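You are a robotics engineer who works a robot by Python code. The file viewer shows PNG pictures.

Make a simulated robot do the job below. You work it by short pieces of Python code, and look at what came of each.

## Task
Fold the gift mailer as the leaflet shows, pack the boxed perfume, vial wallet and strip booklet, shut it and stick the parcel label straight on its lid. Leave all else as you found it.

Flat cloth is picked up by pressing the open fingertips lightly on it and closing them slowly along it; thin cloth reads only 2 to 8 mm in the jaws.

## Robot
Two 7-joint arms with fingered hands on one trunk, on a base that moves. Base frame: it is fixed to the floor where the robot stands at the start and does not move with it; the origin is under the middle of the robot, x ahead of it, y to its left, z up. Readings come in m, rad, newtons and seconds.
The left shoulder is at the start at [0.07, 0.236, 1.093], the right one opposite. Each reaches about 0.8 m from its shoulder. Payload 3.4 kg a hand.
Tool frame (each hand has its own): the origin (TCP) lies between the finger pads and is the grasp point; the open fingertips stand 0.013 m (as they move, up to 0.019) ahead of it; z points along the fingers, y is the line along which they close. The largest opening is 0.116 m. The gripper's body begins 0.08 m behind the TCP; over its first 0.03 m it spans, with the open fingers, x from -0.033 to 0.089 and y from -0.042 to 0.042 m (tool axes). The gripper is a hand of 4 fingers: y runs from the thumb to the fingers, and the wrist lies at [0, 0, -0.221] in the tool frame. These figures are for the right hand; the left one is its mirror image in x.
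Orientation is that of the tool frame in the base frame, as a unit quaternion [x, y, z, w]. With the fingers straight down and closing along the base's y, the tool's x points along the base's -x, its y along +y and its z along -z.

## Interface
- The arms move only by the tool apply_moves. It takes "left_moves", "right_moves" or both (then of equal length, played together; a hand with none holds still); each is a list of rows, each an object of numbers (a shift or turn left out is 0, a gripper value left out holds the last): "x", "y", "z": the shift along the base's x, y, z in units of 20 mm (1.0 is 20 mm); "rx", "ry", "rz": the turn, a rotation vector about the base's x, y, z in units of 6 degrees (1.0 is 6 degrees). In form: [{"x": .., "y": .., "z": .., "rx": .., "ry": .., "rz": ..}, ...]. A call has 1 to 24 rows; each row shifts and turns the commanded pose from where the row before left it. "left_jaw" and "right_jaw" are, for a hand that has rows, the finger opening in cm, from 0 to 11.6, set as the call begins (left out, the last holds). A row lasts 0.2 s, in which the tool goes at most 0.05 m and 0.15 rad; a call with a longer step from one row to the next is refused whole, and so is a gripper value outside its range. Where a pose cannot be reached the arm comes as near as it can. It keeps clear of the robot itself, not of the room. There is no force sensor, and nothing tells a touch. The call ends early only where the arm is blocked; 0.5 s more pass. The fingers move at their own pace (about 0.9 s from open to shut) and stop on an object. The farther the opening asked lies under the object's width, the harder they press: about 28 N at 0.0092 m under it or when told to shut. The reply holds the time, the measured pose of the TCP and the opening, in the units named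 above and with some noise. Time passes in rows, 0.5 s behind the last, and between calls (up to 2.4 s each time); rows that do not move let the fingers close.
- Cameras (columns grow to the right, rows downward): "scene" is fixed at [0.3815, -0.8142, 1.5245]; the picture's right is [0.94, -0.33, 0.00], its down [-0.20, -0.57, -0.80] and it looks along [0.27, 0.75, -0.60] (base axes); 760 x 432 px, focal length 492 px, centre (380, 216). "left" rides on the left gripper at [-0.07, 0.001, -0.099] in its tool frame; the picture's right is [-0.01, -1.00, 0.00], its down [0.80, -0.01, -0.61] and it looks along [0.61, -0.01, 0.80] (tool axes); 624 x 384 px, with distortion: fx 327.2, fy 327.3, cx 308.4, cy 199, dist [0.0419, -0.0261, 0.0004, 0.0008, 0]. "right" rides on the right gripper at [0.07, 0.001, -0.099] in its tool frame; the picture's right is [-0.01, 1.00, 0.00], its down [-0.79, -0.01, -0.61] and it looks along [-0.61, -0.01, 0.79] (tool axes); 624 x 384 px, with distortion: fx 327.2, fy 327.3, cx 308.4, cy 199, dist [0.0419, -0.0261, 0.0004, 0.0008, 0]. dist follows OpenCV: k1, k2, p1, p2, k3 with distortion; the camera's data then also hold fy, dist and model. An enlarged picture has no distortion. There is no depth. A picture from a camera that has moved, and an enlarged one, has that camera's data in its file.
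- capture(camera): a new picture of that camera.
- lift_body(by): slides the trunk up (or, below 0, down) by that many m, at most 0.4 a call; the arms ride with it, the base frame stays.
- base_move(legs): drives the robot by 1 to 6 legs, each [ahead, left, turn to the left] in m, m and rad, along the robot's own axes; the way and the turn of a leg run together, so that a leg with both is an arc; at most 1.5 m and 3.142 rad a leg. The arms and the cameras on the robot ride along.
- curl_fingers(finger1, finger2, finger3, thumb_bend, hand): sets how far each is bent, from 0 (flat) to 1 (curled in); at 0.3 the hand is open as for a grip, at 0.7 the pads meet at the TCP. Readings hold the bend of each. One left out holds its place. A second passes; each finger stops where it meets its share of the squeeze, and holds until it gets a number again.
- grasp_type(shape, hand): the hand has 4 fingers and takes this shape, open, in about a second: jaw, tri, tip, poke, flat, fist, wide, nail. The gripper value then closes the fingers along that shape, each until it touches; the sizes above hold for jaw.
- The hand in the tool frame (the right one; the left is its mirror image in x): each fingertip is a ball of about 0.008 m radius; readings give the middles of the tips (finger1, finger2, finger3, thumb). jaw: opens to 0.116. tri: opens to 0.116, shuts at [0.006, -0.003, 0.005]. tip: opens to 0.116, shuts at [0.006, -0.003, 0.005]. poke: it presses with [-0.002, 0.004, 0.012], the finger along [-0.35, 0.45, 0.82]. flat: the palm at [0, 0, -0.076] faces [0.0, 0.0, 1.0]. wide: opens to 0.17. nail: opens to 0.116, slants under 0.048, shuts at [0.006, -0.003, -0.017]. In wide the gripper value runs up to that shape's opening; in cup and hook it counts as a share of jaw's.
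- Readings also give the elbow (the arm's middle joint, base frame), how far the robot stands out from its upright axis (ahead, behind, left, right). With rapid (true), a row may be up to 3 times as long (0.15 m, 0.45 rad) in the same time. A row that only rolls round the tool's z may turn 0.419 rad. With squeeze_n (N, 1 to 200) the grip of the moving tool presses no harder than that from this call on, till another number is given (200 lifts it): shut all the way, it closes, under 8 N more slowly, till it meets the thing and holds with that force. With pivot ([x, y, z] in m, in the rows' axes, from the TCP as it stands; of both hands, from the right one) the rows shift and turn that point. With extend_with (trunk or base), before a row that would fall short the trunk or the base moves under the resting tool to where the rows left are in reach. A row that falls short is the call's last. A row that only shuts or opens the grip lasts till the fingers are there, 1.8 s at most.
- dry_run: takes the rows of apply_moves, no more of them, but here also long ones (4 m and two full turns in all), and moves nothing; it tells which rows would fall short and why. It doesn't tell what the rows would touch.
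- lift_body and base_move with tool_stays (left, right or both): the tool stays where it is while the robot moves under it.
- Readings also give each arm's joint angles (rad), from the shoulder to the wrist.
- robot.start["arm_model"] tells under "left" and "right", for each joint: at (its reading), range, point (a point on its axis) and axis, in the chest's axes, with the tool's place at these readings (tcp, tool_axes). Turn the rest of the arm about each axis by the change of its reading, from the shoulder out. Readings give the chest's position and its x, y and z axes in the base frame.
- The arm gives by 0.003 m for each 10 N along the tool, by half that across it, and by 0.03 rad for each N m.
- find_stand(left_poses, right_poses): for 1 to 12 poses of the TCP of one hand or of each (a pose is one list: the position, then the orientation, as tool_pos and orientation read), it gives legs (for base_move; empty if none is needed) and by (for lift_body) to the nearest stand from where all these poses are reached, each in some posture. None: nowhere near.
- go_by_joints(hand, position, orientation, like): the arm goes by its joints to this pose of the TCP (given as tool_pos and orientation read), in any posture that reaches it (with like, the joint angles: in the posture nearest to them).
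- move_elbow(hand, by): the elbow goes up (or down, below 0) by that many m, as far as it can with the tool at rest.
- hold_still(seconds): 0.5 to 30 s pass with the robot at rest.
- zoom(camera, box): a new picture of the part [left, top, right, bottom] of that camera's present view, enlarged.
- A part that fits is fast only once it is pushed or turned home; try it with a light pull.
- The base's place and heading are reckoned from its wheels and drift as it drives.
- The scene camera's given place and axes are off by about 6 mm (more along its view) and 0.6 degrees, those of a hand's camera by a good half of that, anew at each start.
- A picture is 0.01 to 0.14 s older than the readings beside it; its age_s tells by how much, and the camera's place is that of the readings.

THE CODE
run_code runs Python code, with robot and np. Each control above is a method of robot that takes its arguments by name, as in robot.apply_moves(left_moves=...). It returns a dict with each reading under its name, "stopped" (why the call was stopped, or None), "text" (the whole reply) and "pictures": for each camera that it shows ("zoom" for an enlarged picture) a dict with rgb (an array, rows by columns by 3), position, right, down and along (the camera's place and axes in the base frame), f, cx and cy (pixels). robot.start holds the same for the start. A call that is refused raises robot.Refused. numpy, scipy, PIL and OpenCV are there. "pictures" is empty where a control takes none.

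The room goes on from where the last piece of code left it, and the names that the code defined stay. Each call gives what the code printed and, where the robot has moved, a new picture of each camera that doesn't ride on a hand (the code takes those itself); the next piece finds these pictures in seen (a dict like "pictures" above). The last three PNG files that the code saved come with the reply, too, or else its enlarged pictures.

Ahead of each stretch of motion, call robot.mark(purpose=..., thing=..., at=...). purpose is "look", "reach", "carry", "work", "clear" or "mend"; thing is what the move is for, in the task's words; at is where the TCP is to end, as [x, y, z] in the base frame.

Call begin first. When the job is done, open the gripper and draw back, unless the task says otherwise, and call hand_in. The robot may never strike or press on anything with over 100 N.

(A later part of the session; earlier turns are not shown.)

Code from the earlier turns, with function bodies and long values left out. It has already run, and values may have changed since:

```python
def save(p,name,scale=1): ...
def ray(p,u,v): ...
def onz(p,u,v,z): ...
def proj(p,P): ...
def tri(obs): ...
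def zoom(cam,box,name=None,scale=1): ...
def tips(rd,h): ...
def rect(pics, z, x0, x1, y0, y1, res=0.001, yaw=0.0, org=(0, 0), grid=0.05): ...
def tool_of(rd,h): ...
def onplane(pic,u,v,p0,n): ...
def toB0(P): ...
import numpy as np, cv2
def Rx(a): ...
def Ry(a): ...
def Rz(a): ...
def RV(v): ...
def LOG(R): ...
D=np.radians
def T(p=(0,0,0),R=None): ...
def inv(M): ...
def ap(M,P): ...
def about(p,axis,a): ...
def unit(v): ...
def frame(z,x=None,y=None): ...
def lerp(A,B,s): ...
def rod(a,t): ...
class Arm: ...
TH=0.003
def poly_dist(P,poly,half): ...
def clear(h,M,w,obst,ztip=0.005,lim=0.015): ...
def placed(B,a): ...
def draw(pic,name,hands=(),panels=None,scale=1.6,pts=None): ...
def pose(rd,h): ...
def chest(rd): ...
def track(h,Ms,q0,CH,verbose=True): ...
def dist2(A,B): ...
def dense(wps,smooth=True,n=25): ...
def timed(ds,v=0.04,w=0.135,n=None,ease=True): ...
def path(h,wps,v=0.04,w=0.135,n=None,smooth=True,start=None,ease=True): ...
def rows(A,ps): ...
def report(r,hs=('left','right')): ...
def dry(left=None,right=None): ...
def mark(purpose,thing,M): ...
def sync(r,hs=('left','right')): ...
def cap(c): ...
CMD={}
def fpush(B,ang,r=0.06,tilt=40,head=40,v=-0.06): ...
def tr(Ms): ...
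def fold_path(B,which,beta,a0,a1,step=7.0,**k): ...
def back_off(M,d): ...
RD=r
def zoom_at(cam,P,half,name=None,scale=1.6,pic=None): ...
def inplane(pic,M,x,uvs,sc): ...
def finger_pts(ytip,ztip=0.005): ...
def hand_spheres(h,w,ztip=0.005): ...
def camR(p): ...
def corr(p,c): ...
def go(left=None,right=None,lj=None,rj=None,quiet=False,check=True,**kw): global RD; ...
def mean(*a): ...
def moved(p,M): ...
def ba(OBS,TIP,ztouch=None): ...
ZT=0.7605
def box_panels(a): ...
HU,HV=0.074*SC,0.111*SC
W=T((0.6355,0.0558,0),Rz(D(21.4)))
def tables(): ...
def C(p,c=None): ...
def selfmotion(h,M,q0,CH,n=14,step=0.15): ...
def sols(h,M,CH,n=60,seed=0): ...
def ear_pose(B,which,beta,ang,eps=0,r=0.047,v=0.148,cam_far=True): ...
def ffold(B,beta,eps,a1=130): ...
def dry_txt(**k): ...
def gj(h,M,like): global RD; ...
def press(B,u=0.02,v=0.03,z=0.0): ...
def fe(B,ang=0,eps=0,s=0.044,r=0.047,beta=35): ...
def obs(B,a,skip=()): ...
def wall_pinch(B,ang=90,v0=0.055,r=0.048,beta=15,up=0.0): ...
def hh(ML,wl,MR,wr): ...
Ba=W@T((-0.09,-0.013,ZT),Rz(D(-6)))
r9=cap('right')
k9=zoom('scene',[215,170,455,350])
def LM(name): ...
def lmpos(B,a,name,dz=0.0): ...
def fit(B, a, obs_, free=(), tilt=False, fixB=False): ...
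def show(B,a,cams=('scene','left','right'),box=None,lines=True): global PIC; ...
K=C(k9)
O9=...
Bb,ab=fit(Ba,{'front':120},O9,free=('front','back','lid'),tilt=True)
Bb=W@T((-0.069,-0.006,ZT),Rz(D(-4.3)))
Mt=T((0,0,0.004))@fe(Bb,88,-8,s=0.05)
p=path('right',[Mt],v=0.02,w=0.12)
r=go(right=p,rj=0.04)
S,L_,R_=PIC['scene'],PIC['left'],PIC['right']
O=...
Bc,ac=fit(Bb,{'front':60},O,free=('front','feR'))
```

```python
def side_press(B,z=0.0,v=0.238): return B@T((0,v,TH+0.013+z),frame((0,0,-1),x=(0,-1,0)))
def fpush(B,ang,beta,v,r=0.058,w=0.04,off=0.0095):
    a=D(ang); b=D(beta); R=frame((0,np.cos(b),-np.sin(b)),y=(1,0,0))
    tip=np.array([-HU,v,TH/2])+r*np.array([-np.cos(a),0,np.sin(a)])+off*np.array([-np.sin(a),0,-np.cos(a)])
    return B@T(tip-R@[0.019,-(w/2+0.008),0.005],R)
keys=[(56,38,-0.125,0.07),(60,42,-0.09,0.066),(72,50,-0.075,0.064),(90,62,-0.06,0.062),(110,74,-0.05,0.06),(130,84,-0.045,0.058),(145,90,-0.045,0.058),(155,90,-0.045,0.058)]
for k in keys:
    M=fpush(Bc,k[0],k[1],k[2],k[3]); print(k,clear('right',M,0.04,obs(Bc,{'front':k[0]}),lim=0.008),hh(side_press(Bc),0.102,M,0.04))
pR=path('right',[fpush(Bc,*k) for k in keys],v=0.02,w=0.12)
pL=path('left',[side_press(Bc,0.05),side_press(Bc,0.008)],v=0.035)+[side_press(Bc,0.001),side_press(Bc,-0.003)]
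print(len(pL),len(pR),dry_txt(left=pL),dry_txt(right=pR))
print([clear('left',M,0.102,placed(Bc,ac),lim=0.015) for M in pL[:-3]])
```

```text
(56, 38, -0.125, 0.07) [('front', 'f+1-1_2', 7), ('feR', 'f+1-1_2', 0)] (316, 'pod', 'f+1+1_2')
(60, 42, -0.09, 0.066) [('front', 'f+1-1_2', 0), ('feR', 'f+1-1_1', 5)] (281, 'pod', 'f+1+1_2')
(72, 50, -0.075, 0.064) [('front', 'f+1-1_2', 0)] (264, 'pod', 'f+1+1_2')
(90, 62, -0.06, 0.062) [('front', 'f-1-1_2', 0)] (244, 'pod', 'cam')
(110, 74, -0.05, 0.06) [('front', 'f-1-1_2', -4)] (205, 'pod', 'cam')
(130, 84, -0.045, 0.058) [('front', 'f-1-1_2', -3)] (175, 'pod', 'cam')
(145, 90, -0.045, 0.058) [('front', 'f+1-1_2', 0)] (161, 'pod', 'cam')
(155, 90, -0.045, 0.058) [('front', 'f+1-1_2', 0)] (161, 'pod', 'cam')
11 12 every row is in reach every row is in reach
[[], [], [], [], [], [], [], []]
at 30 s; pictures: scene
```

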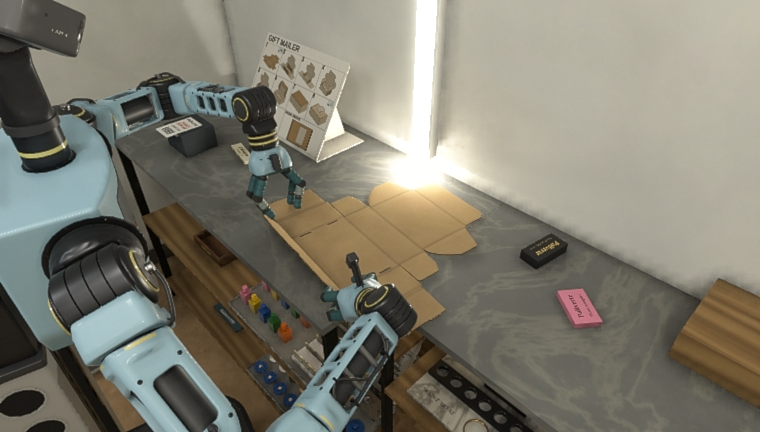

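```python
mark('reach','gift mailer side panel',pL[-1])
r=go(left=pL,lj=0.102); print(r['left_fingertips'])
mark('work','gift mailer front wall',pR[-1])
r=go(right=pR); print(r['right_fingertips'])
show(Bc,{'front':155},box=[215,170,455,350])
```

```text
left pos [0.5181 0.2523 0.7746] err mm [2.4 0.6 1.1] deg [ 0.2 -0.1 -0.2] w 0.1015 q [ 1.23  0.92 -1.42  1.65  1.35 -1.47 -2.33]
t 33.1 stopped None chest z 1.0935
[[-0.0191, 0.0596, 0.0042], [0.0186, 0.0585, 0.0047], [0.0186, -0.0605, 0.0048], [-0.0178, -0.0584, 0.0052]]
right pos [ 0.6094 -0.0342  0.7987] err mm [ 1.6  1.8 -1.4] deg [-0.2 -0.   0. ] w 0.0399 q [ 1.13  0.21 -1.14  1.28  1.05 -1.73  0.84]
t 37.0 stopped None chest z 1.0939
[[0.0191, 0.0281, 0.0038], [-0.0186, 0.028, 0.0056], [-0.0183, -0.028, 0.0044], [0.0194, -0.028, 0.0042]]
at 37 s; pictures: scene, v_scene.png, v_left.png, v_right.png
```

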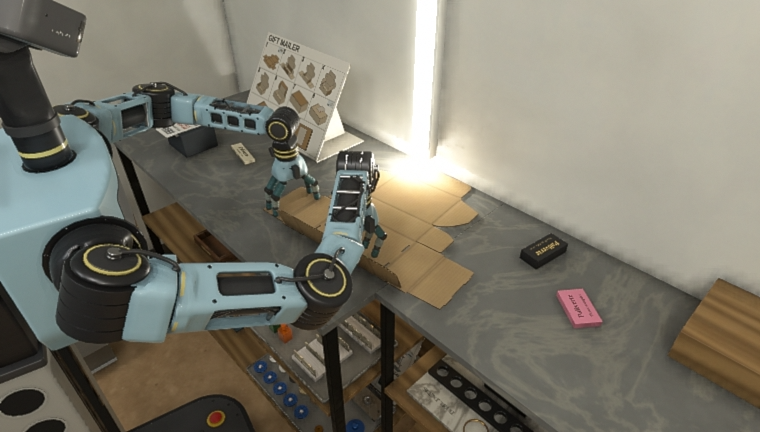

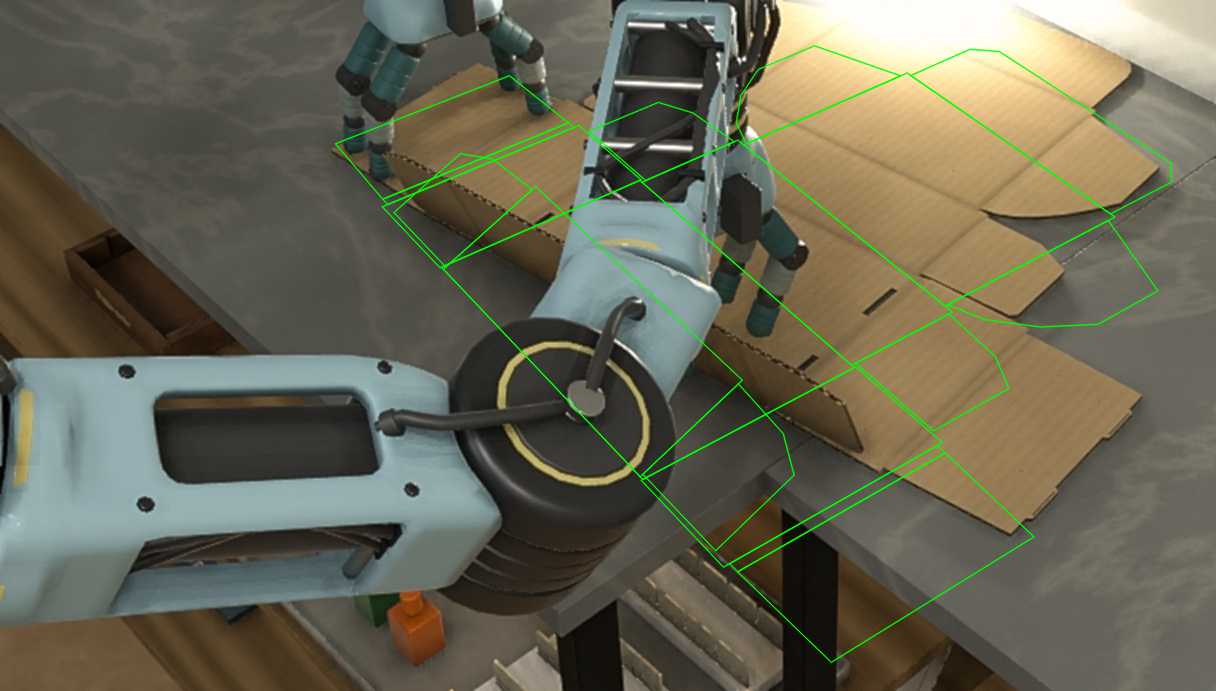

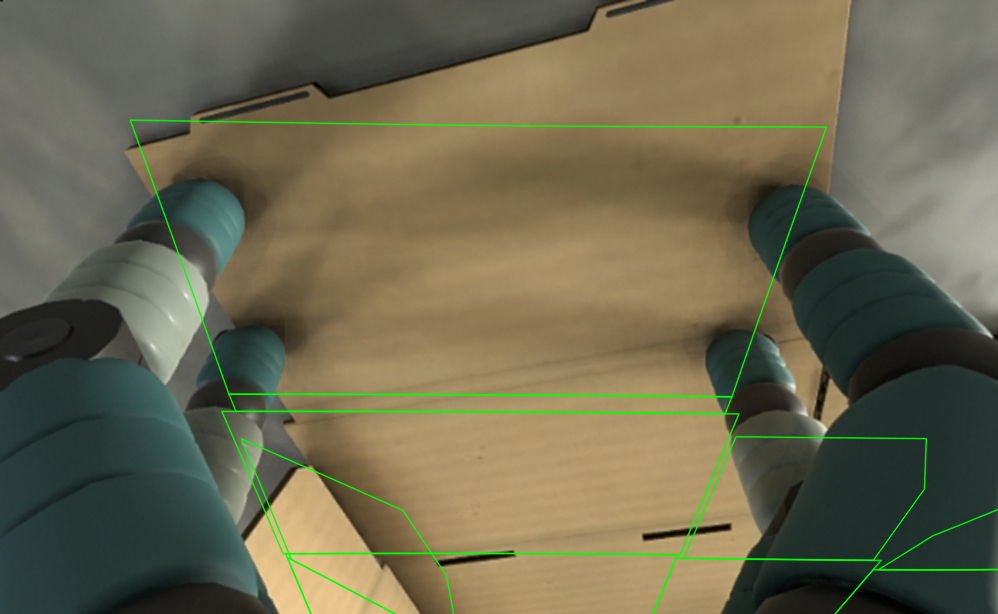

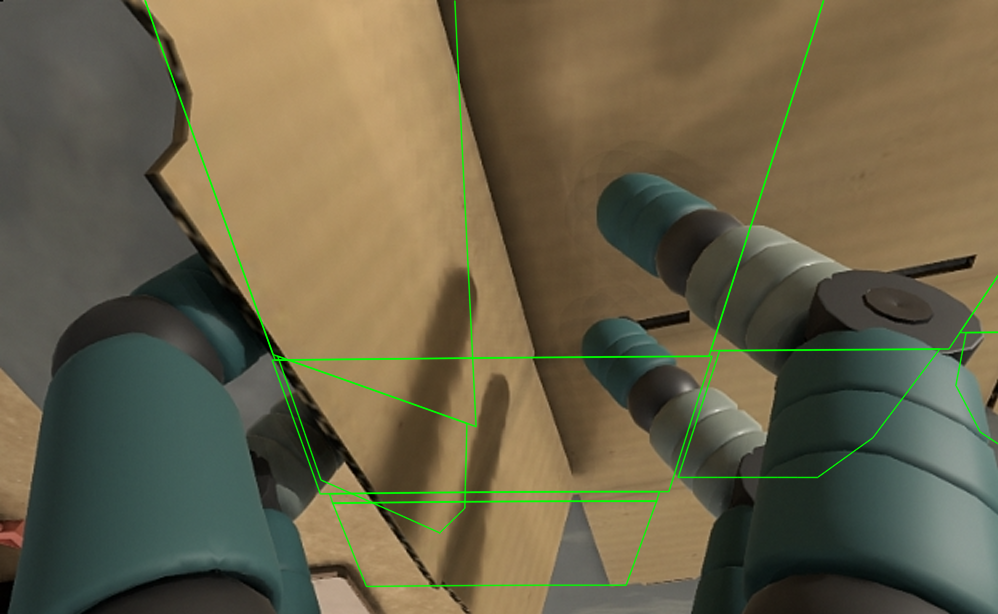

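```python
S,L_,R_=PIC['scene'],PIC['left'],PIC['right']
O=[(S,1.6,'wingAR',(1158,169)),(S,1.6,'wingBR',(1113,205)),(S,1.6,'slotBR',(880,302)),(S,1.6,'inBR',(1141,397)),(S,1.6,'inFR',(1012,532)),(S,1.6,'beAR',(1063,268)),(S,1.6,'inFL',(332,151)),(S,1.6,'inBL',(479,66)),
(L_,1.6,'inFL',(125,150)),(L_,1.6,'slotBL',(687,532)),(R_,1.6,'notchR',(148,175)),(S,1.6,'feAR',(846,403))]
Bd,ad=fit(Bc@T((0,0,0),Rz(D(15))),{'front':60},O,free=('front',))
print(np.round(ap(inv(Bd),tips(RD,'left')),4)); print(np.round(ap(inv(Bd),tips(RD,'right')),4))
s=cap('scene'); zz=zoom('scene',[230,100,500,255],'k1.png',1.6)
zoom('left',[60,80,200,260],'k2.png',1.5)
draw(C(s),'k3.png',panels={**placed(Bd,ad),**tables()},scale=1.8)
```

```text
box W [0.0036 0.0023 0.7605] yaw 10.0 tilt [-0.  0.] {'front': 69.0}
resid mm {'wingAR': 2.4, 'wingBR': 5.1, 'slotBR': 0.8, 'inBR': 2.3, 'inFR': 1.7, 'beAR': 2.6, 'inFL': 3.4, 'inBL': 2.6, 'slotBL': 3.6, 'notchR': 4.0, 'feAR': 3.7}
[[-0.0568  0.262   0.0105]
 [-0.0662  0.2249  0.0101]
 [ 0.0519  0.1952  0.011 ]
 [ 0.0594  0.2319  0.0105]]
[[-0.0413 -0.0531  0.0343]
 [-0.0505 -0.0897  0.0326]
 [-0.1048 -0.0758  0.0339]
 [-0.0957 -0.0392  0.034 ]]
at 37 s; pictures: k1.png, k2.png, k3.png
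```

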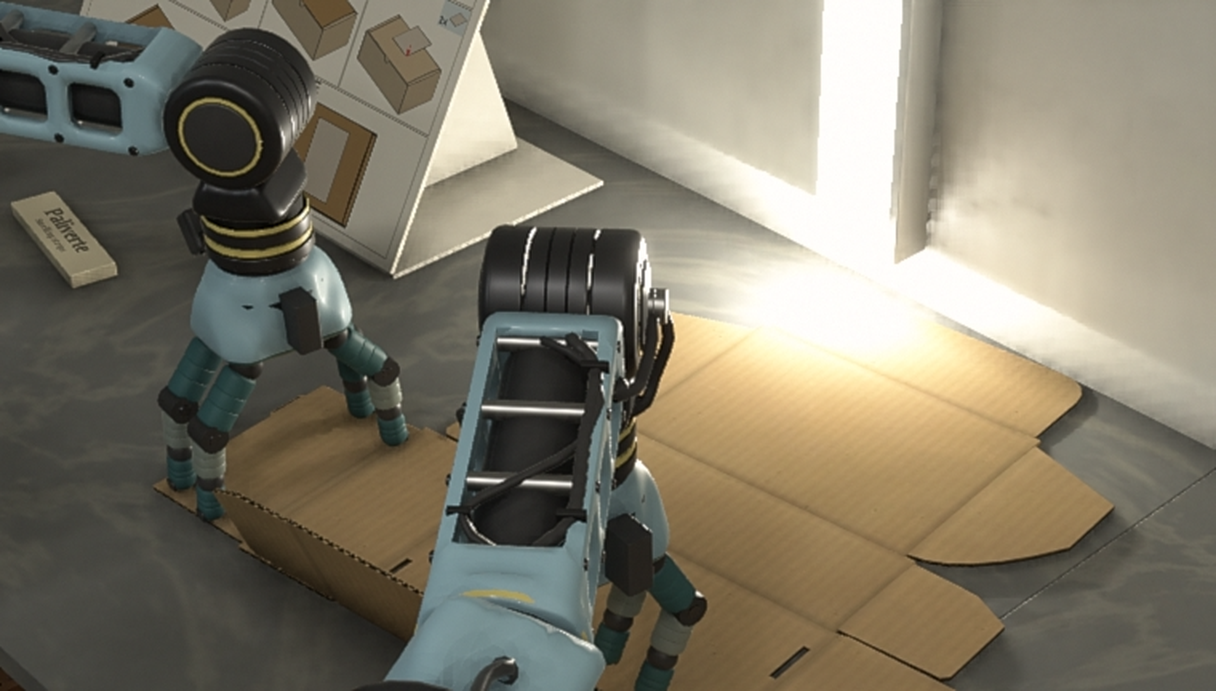

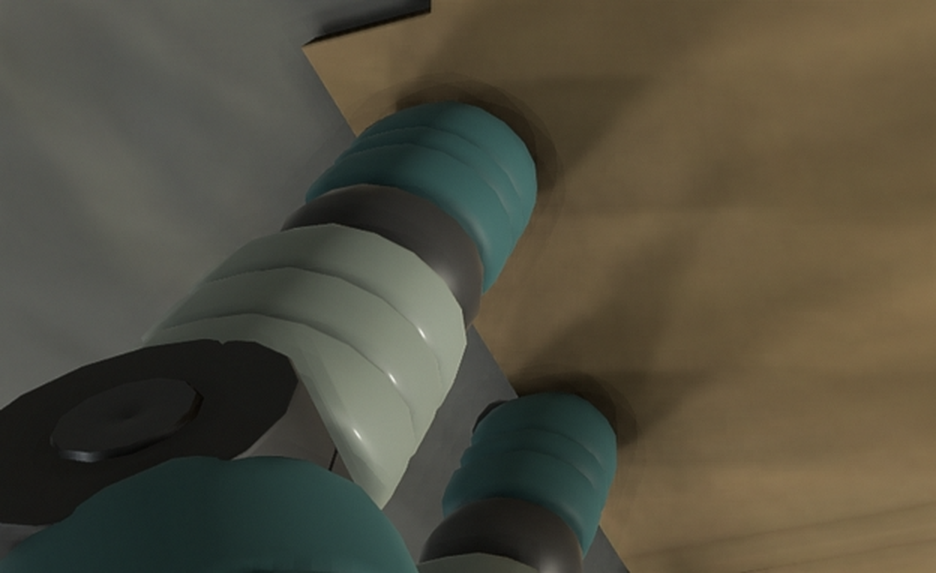

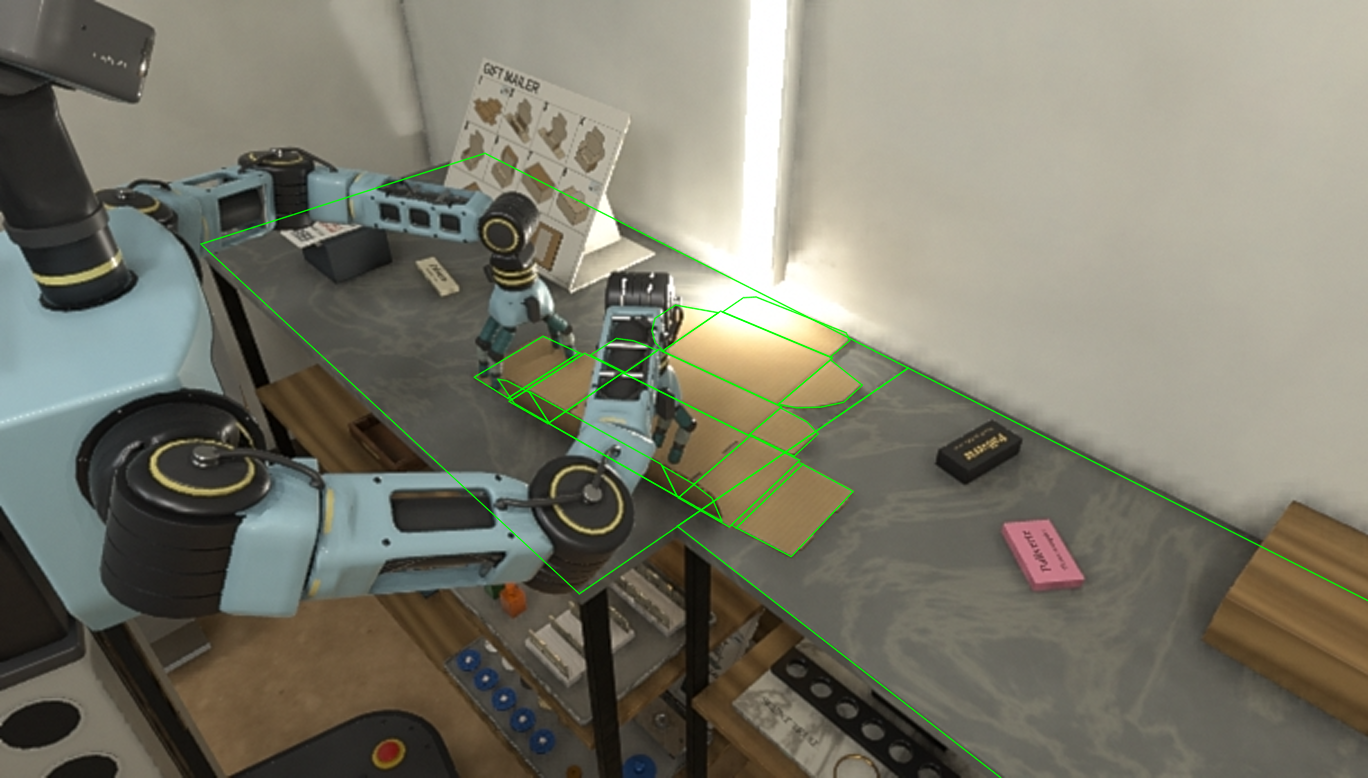

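```python
B1=W@T((-0.158,-0.036,ZT),Rz(D(-31)))
def rpinch(B,ang=76,r=0.052,v=-0.06):
    a=D(ang); return B@T((-HU-r*np.cos(a),v,TH/2+r*np.sin(a)+0.003),frame((0,0,-1),y=(1,0,0)))
def floor_press(B,z=0.0,u=0.092,v=0.052): return B@T((u,v,TH+0.011+z),frame((0,0,-1),x=(0,-1,0)))
pR0=path('right',[rpinch(Bd)],v=0.012,w=0.1,ease=False)
Bs=timed(dense([Bd,B1]),v=0.016,w=0.07)
L0=CMD['left']; upL=[T((0,0,0.012))@L0,T((0,0,0.04))@L0]
pR=[rpinch(Bd)]*2+[rpinch(B) for B in Bs]
pL=upL+path('left',[T((0,0,0.105))@lerp(L0,floor_press(B1),0.15),T((0,0,0.095))@lerp(L0,floor_press(B1),0.7),floor_press(B1,0.05)],start=upL[-1],n=len(Bs)+2)
print(len(pR0),len(pR),len(pL),dry_txt(right=pR0+pR),dry_txt(left=pL))
BB=[Bd]*2+Bs+[B1]*5
print([(hh(a,0.102,b,0.003)[0],clear('left',a,0.102,placed(B,{'front':78}),lim=0.012)) for a,b,B in zip(pL,pR+[pR[-1]]*5,BB)])
keys=[(80,90,-0.06,0.056),(95,90,-0.06,0.06),(110,90,-0.06,0.06),(130,90,-0.06,0.058),(145,90,-0.06,0.058),(157,90,-0.06,0.058)]
print([hh(floor_press(B1),0.102,fpush(B1,*k),0.04) for k in keys],clear('left',floor_press(B1),0.102,placed(B1,{'front':165}),lim=0.03))
for b in (10,14):
  for a in (0,50,90,100,105): print(b,a,clear('right',ear_pose(B1,'back',D(b),a,r=0.045),0.003,obs(B1,{'front':95,'back':a},('beR','back')),lim=0.012))
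```

```text
3 14 16 every row is in reach left hand would fall short: row 14, 15, 16 (row 14: the arm would meet the other arm; short by 0.004 m and 0.0 rad; the last pose is in reach with the trunk moved by -0.2 m; with extend_with the robot looks for a place from which 
[(161, [('outL', 'f+1-1_2', 9), ('spL', 'f+1-1_2', 9), ('inL', 'f+1+1_2', 9)]), (161, []), (157, []), (153, []), (149, []), (136, []), (117, []), (99, []), (86, []), (76, []), (73, []), (76, []), (86, []), (96, []), (94, []), (92, [])]
[(94, 'f+1+1_0', 'f+1+1_0'), (88, 'pod', 'f+1+1_0'), (77, 'pod', 'f+1+1_0'), (62, 'body', 'cam'), (49, 'body', 'cam'), (41, 'body', 'cam')] [('floor', 'f+1+1_2', -2), ('front', 'f+1+1_2', 25), ('back', 'f+1-1_2', -2), ('lid', 'f+1-1_2', -2), ('wingL', 'f-1-1_2', 27)]
10 0 []
10 50 []
10 90 []
10 100 [('inR', 'pod', 10)]
10 105 [('outR', 'f-1-1_0', 11), ('spR', 'f-1-1_0', 11), ('inR', 'pod', 9)]
14 0 [('table2', 'cam', 3)]
14 50 []
14 90 []
14 100 []
14 105 []
at 37 s; pictures: scene
```

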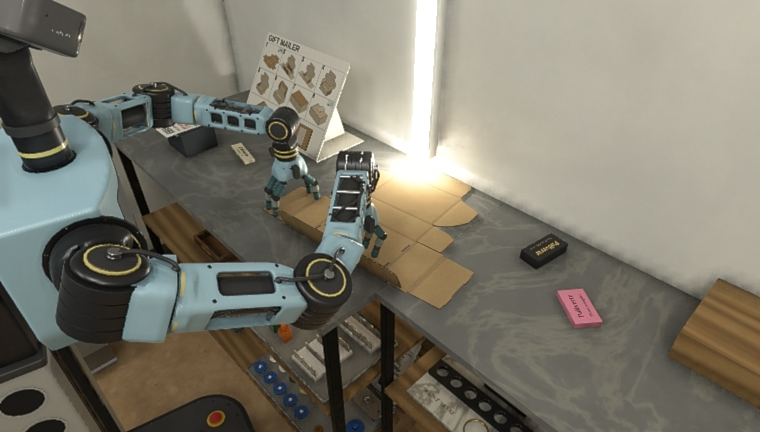

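```python
B1=W@T((-0.158,-0.034,ZT),Rz(D(-33)))
def floor_press(B,z=0.0,u=0.085,v=0.072): return B@T((u,v,TH+0.011+z),frame((0,0,-1),x=(0,-1,0)))
Bs=timed(dense([Bd,B1]),v=0.015,w=0.065)
pR=[rpinch(Bd)]*2+[rpinch(B) for B in Bs]
pL=upL+path('left',[T((0,0,0.105))@lerp(L0,floor_press(B1),0.15),T((0,0,0.095))@lerp(L0,floor_press(B1),0.7),floor_press(B1,0.04)],start=upL[-1],n=len(Bs)+1)
n=len(pL); pRp=pR+[pR[-1]]*(n-len(pR))
push=[fpush(B1,*k) for k in keys]
t=dry_txt(left=[L0]*3+pL+[floor_press(B1)]*len(push),right=pR0+pRp+push); print(n,t)
assert t.startswith('every')
mark('mend','gift mailer front wall',pR0[-1])
r=go(right=pR0)
r=go(right=[pR0[-1]],rj=0.0,squeeze_n=20); print(r['right_fingertips'])
show(Bd,{'front':76},cams=('right',))
```

```text
16 every row is in reach
right pos [ 0.5963 -0.037   0.8154] err mm [ 1.4  0.4 -0.1] deg [ 0.  -0.   0.2] w 0.04 q [ 1.14  0.25 -1.15  1.38  1.09 -1.77  0.65]
t 38.3 stopped None chest z 1.0939
right pos [ 0.5963 -0.0373  0.8154] err mm [ 1.4  0.1 -0.1] deg [ 0.  -0.   0.2] w 0.03 q [ 1.14  0.25 -1.15  1.38  1.09 -1.77  0.65]
t 39.3 stopped None chest z 1.0939
[[0.0183, 0.0166, 0.004], [-0.0191, 0.0156, 0.0036], [-0.0185, -0.0246, 0.0047], [0.018, -0.0264, 0.0047]]
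at 40 s; pictures: scene, v_right.png
```

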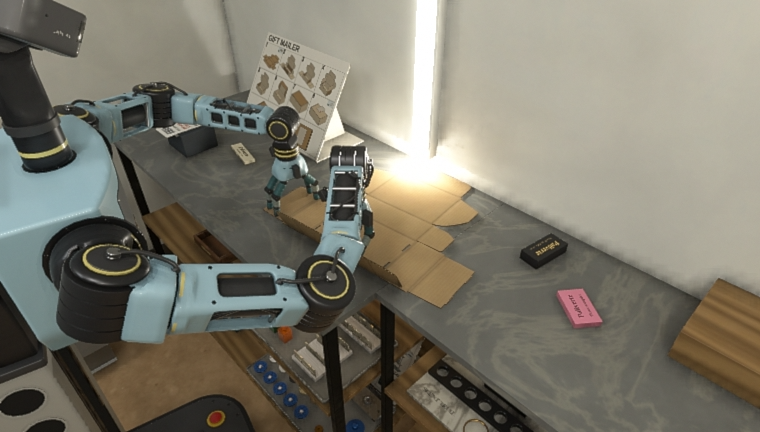

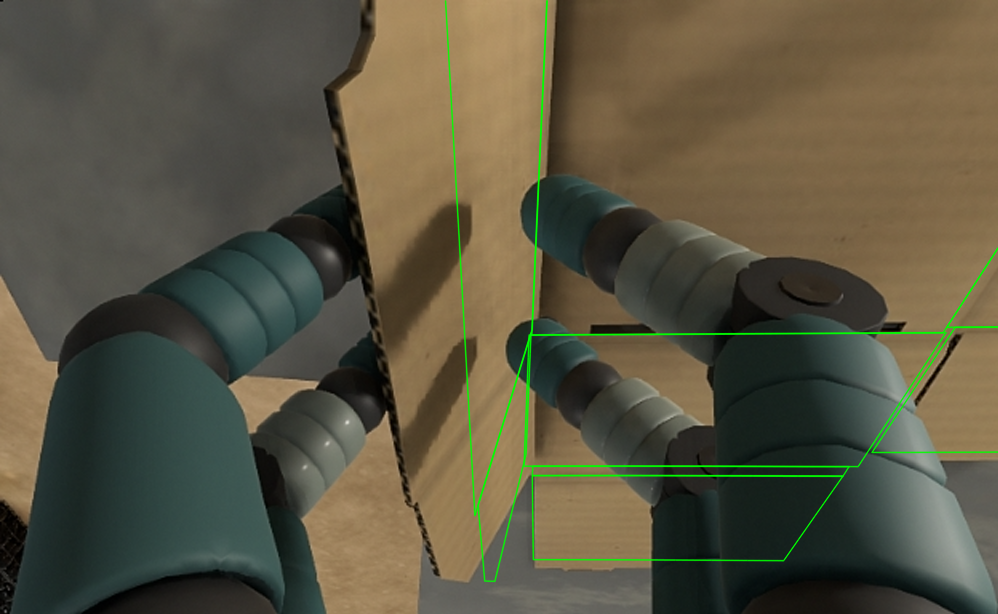

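```python
show(Bd,{'front':62},cams=('right',))
r=robot.hold_still(seconds=0.5); RD=r; report(r); print(r['right_fingertips'],r['right_bend'])
save(cap('right'),'k1.png',1.6)
```

```text
left pos [0.5173 0.2528 0.7752] err mm [1.6 1.1 1.7] deg [ 0.2 -0.1 -0.2] w 0.1015 q [ 1.23  0.92 -1.42  1.66  1.35 -1.47 -2.33]
right pos [ 0.5964 -0.0372  0.8151] err mm [ 1.5  0.2 -0.4] deg [-0.1 -0.1  0.2] w 0.018 q [ 1.14  0.25 -1.15  1.38  1.09 -1.77  0.65]
t 40.9 stopped None chest z 1.0939
[[0.0186, -0.0025, -0.0012], [-0.0195, -0.0016, 0.0002], [-0.0194, -0.0151, 0.0033], [0.0181, -0.0161, 0.0023]] [0.76, 0.75, 0.65, 0.61]
at 41 s; pictures: scene, v_right.png, k1.png
```

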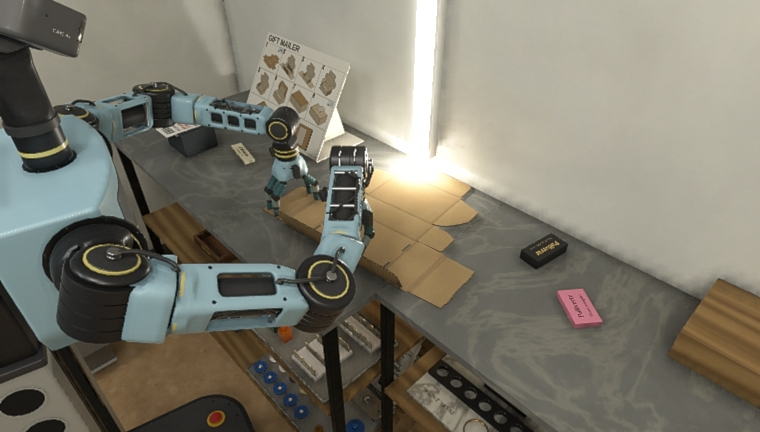

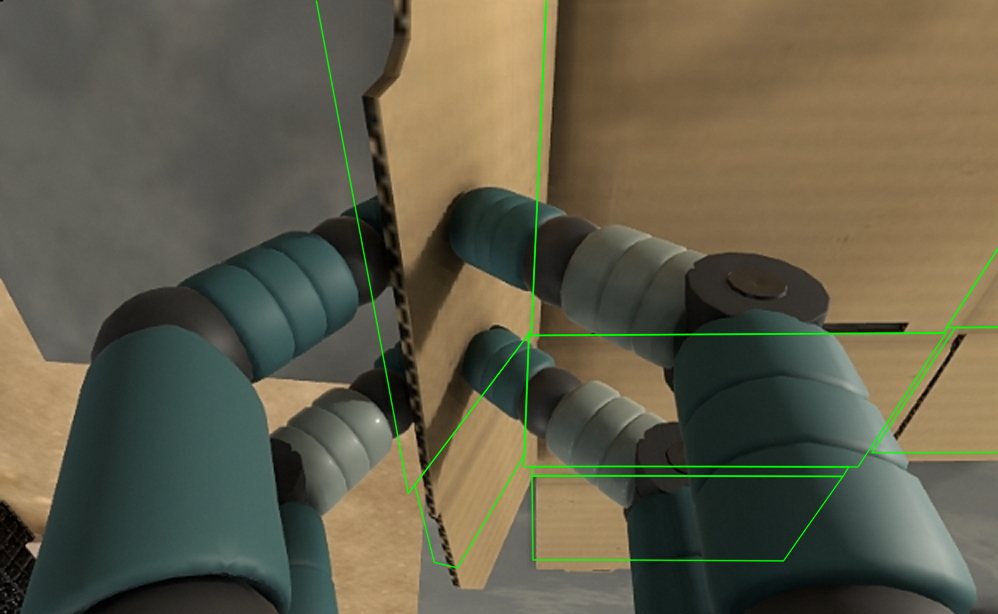

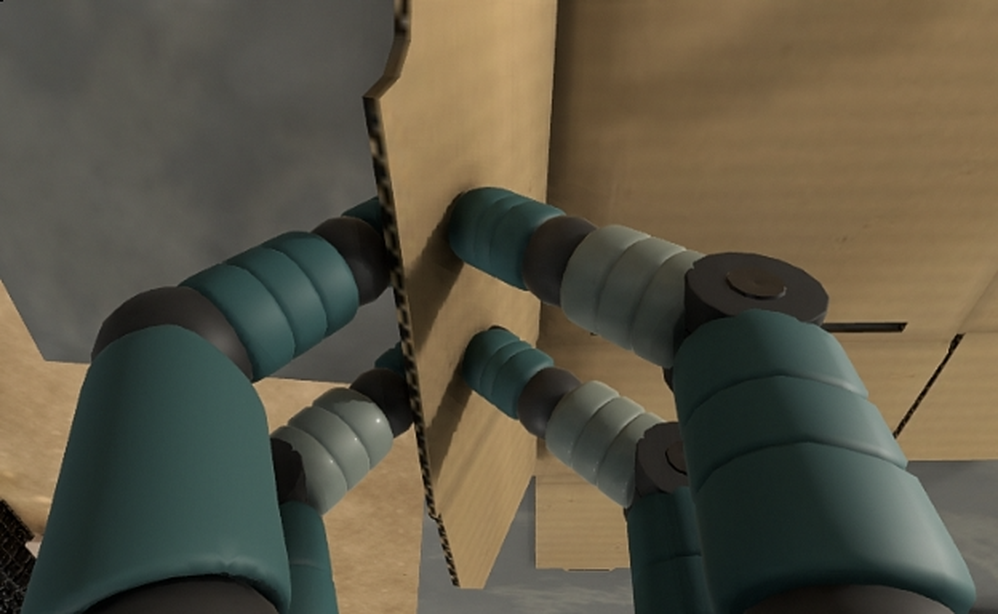

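```python
mark('carry','gift mailer blank',pR[-1])
r=go(left=pL,right=pR); print(r['right_fingertips'])
show(B1,{'front':68},box=[215,170,455,350])
```

```text
left pos [0.5978 0.0207 0.8162] err mm [-0.7  0.8  1.7] deg [-0.1  0.1 -0.2] w 0.1026 q [ 1.37  0.19 -1.44  1.22  1.35 -1.58 -2.54]
right pos [ 0.4047 -0.0737  0.8155] err mm [1.4 1.  0. ] deg [-0.1  0.1  0.1] w 0.0175 q [ 1.13  0.48 -1.39  2.17  1.23 -1.76  2.04]
t 44.6 stopped None chest z 1.093
[[0.0187, -0.003, -0.0003], [-0.0195, -0.0016, 0.0002], [-0.0194, -0.0151, 0.0033], [0.0181, -0.0161, 0.0023]]
at 45 s; pictures: scene, v_scene.png, v_left.png, v_right.png
```

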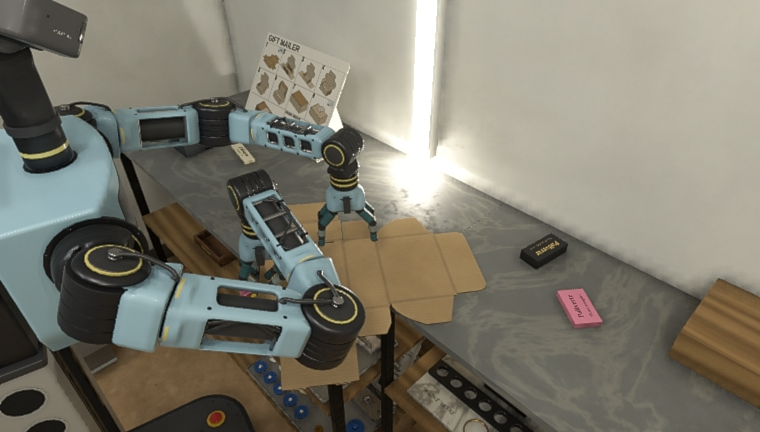

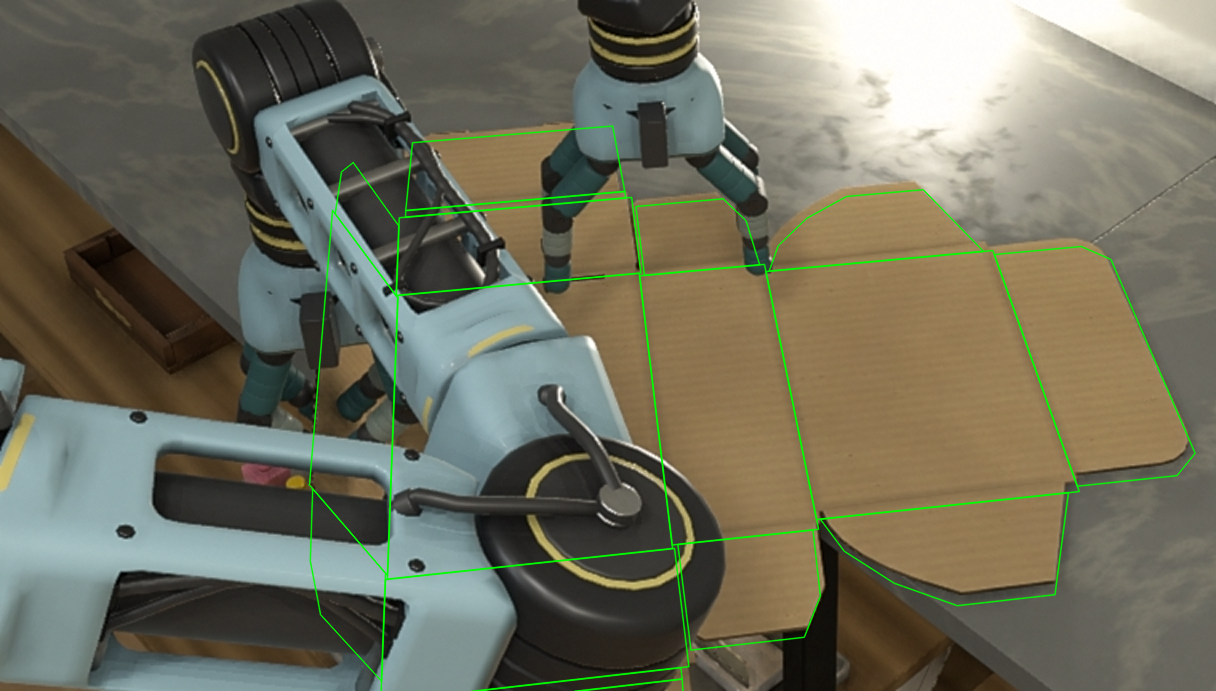

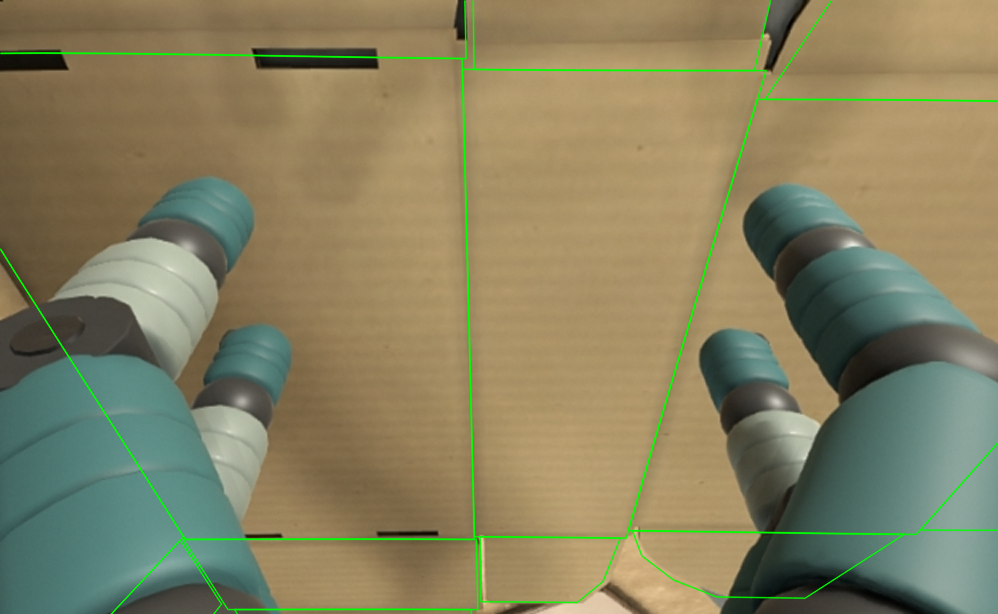

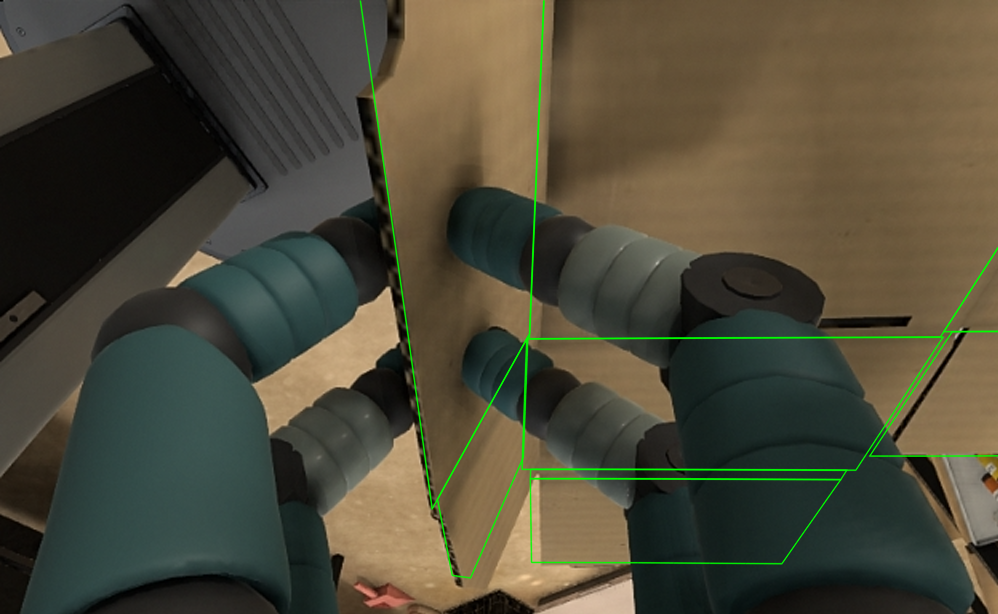

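```python
p=[floor_press(B1,0.022),floor_press(B1,0.006),floor_press(B1,-0.001),floor_press(B1,-0.0045)]
mark('reach','gift mailer floor panel',p[-1])
r=go(left=p); print(r['left_fingertips']); print(np.round(tips(r,'left')[:,2],4))
show(B1,{'front':68},box=[300,190,500,350])
```

```text
left pos [0.5971 0.0209 0.7745] err mm [-1.4  1.   4.5] deg [-0.1  0.1 -0. ] w 0.1026 q [ 1.31  0.17 -1.5   1.17  1.33 -1.5  -2.56]
t 45.9 stopped None chest z 1.0945
[[-0.0186, 0.0585, 0.0044], [0.0184, 0.0593, 0.0044], [0.0192, -0.0592, 0.0046], [-0.019, -0.0593, 0.0048]]
[0.7701 0.7702 0.7699 0.7696]
at 46 s; pictures: scene, v_scene.png, v_left.png, v_right.png
```

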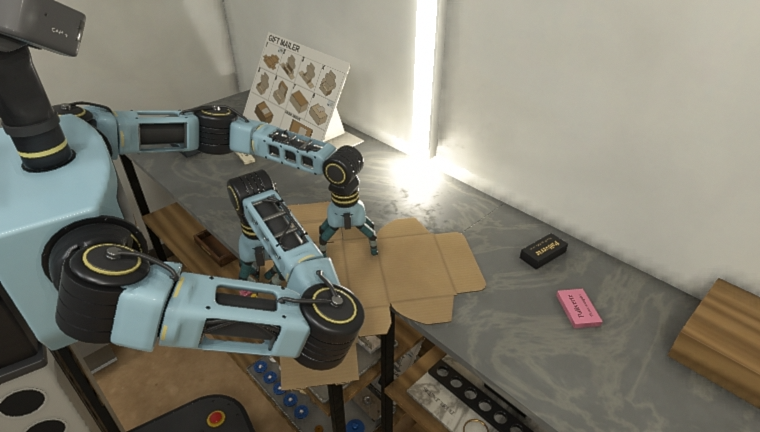

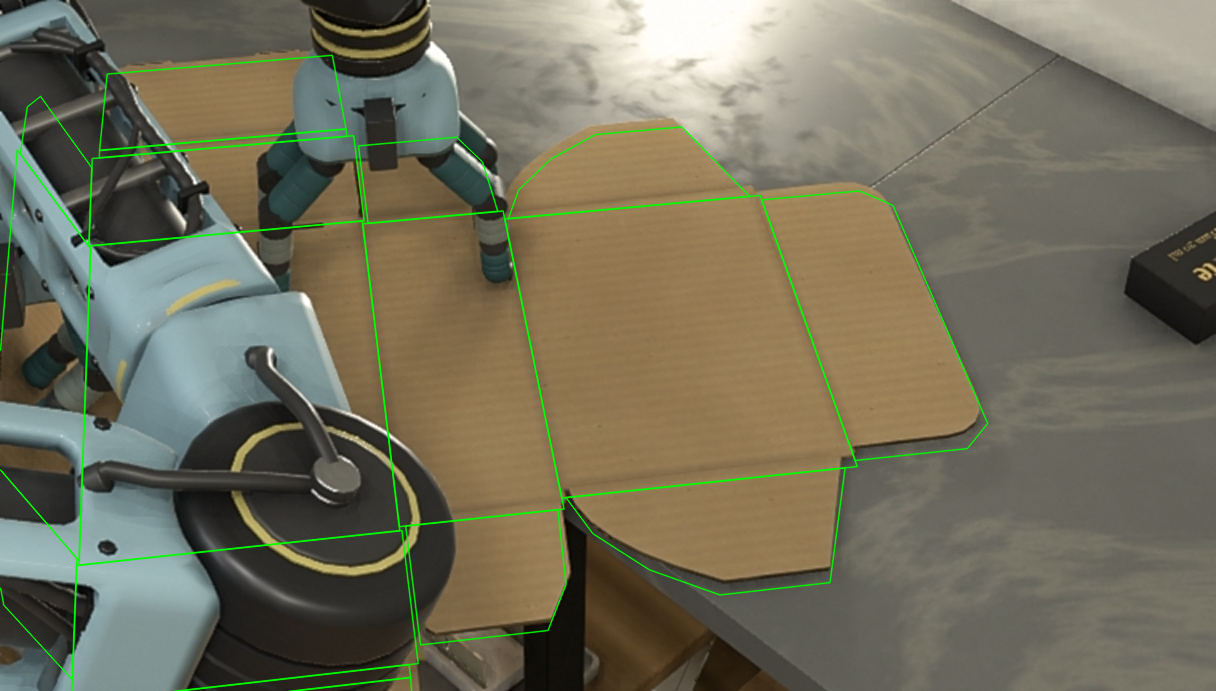

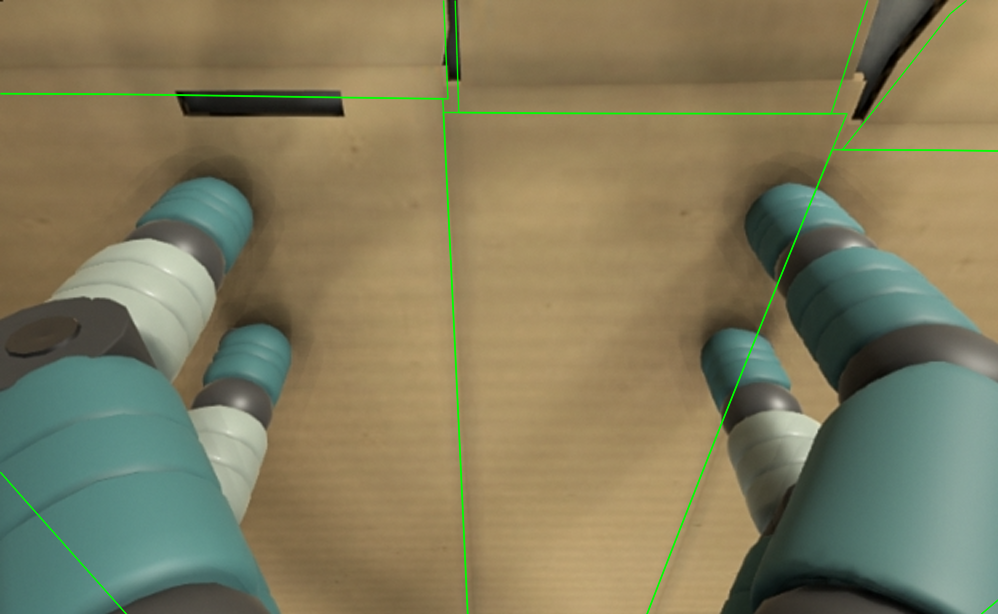

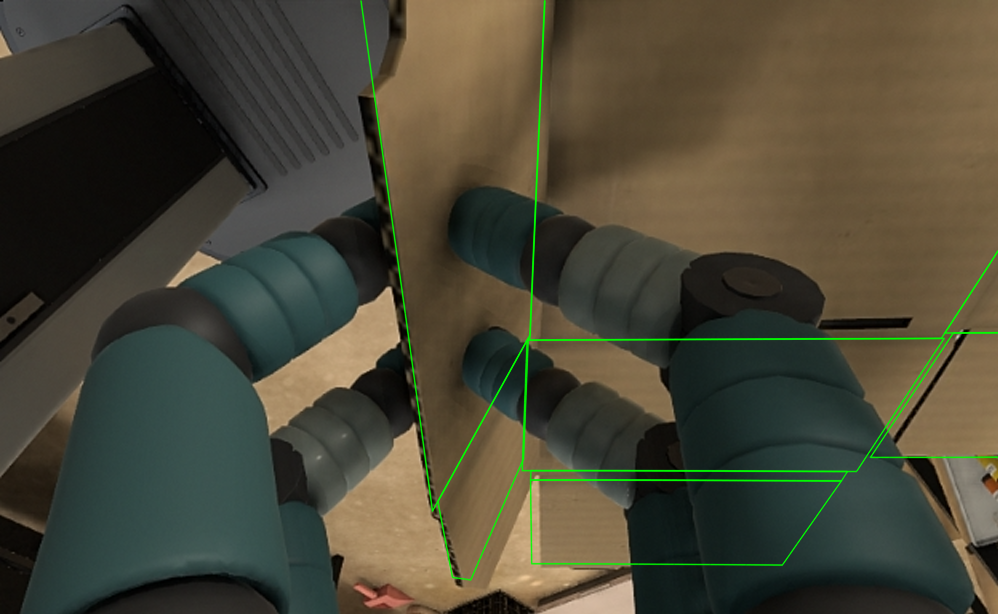

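```python
S,L_,R_=PIC['scene'],PIC['left'],PIC['right']
O=[(S,1.6,'wingAR',(831,567)),(S,1.6,'wingBR',(725,578)),(S,1.6,'wingAL',(673,119)),(S,1.6,'wingBL',(590,126)),(S,1.6,'beAR',(551,618)),(S,1.6,'lidTopR',(853,456)),
(L_,1.6,'slotBL',(261,103)),(R_,1.6,'notchR',(366,96))]
Be,ae=fit(B1,{'front':66},O,free=('front',))
keys=[(72,90,-0.06,0.056),(85,90,-0.06,0.058),(100,90,-0.06,0.06),(115,90,-0.06,0.06),(130,90,-0.06,0.058),(145,90,-0.06,0.058),(157,90,-0.06,0.058)]
pR=[CMD['right']]+path('right',[fpush(Be,*k) for k in keys],v=0.016)
mark('work','gift mailer front wall',pR[-1])
r=go(right=pR,rj=0.04); print(r['right_fingertips'])
show(Be,{'front':157},box=[215,170,455,350])
```

```text
box W [-0.1562 -0.0316  0.7605] yaw -32.1 tilt [-0.  0.] {'front': 66.2}
resid mm {'wingAR': 0.6, 'wingBR': 1.9, 'wingAL': 1.1, 'wingBL': 0.7, 'beAR': 0.8, 'lidTopR': 2.4, 'slotBL': 2.5, 'notchR': 1.6}
right pos [ 0.4863 -0.1064  0.806 ] err mm [-3.6  2.4  7.6] deg [0.3 0.7 0.4] w 0.0444 q [ 1.14  0.62 -1.33  2.    1.25 -1.68  1.71]
t 49.2 stopped None chest z 1.0937
[[0.0191, 0.0283, 0.0038], [-0.0187, 0.0281, 0.004], [-0.0193, -0.0303, 0.0052], [0.0184, -0.031, 0.0039]]
at 49 s; pictures: scene, v_scene.png, v_left.png, v_right.png
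```

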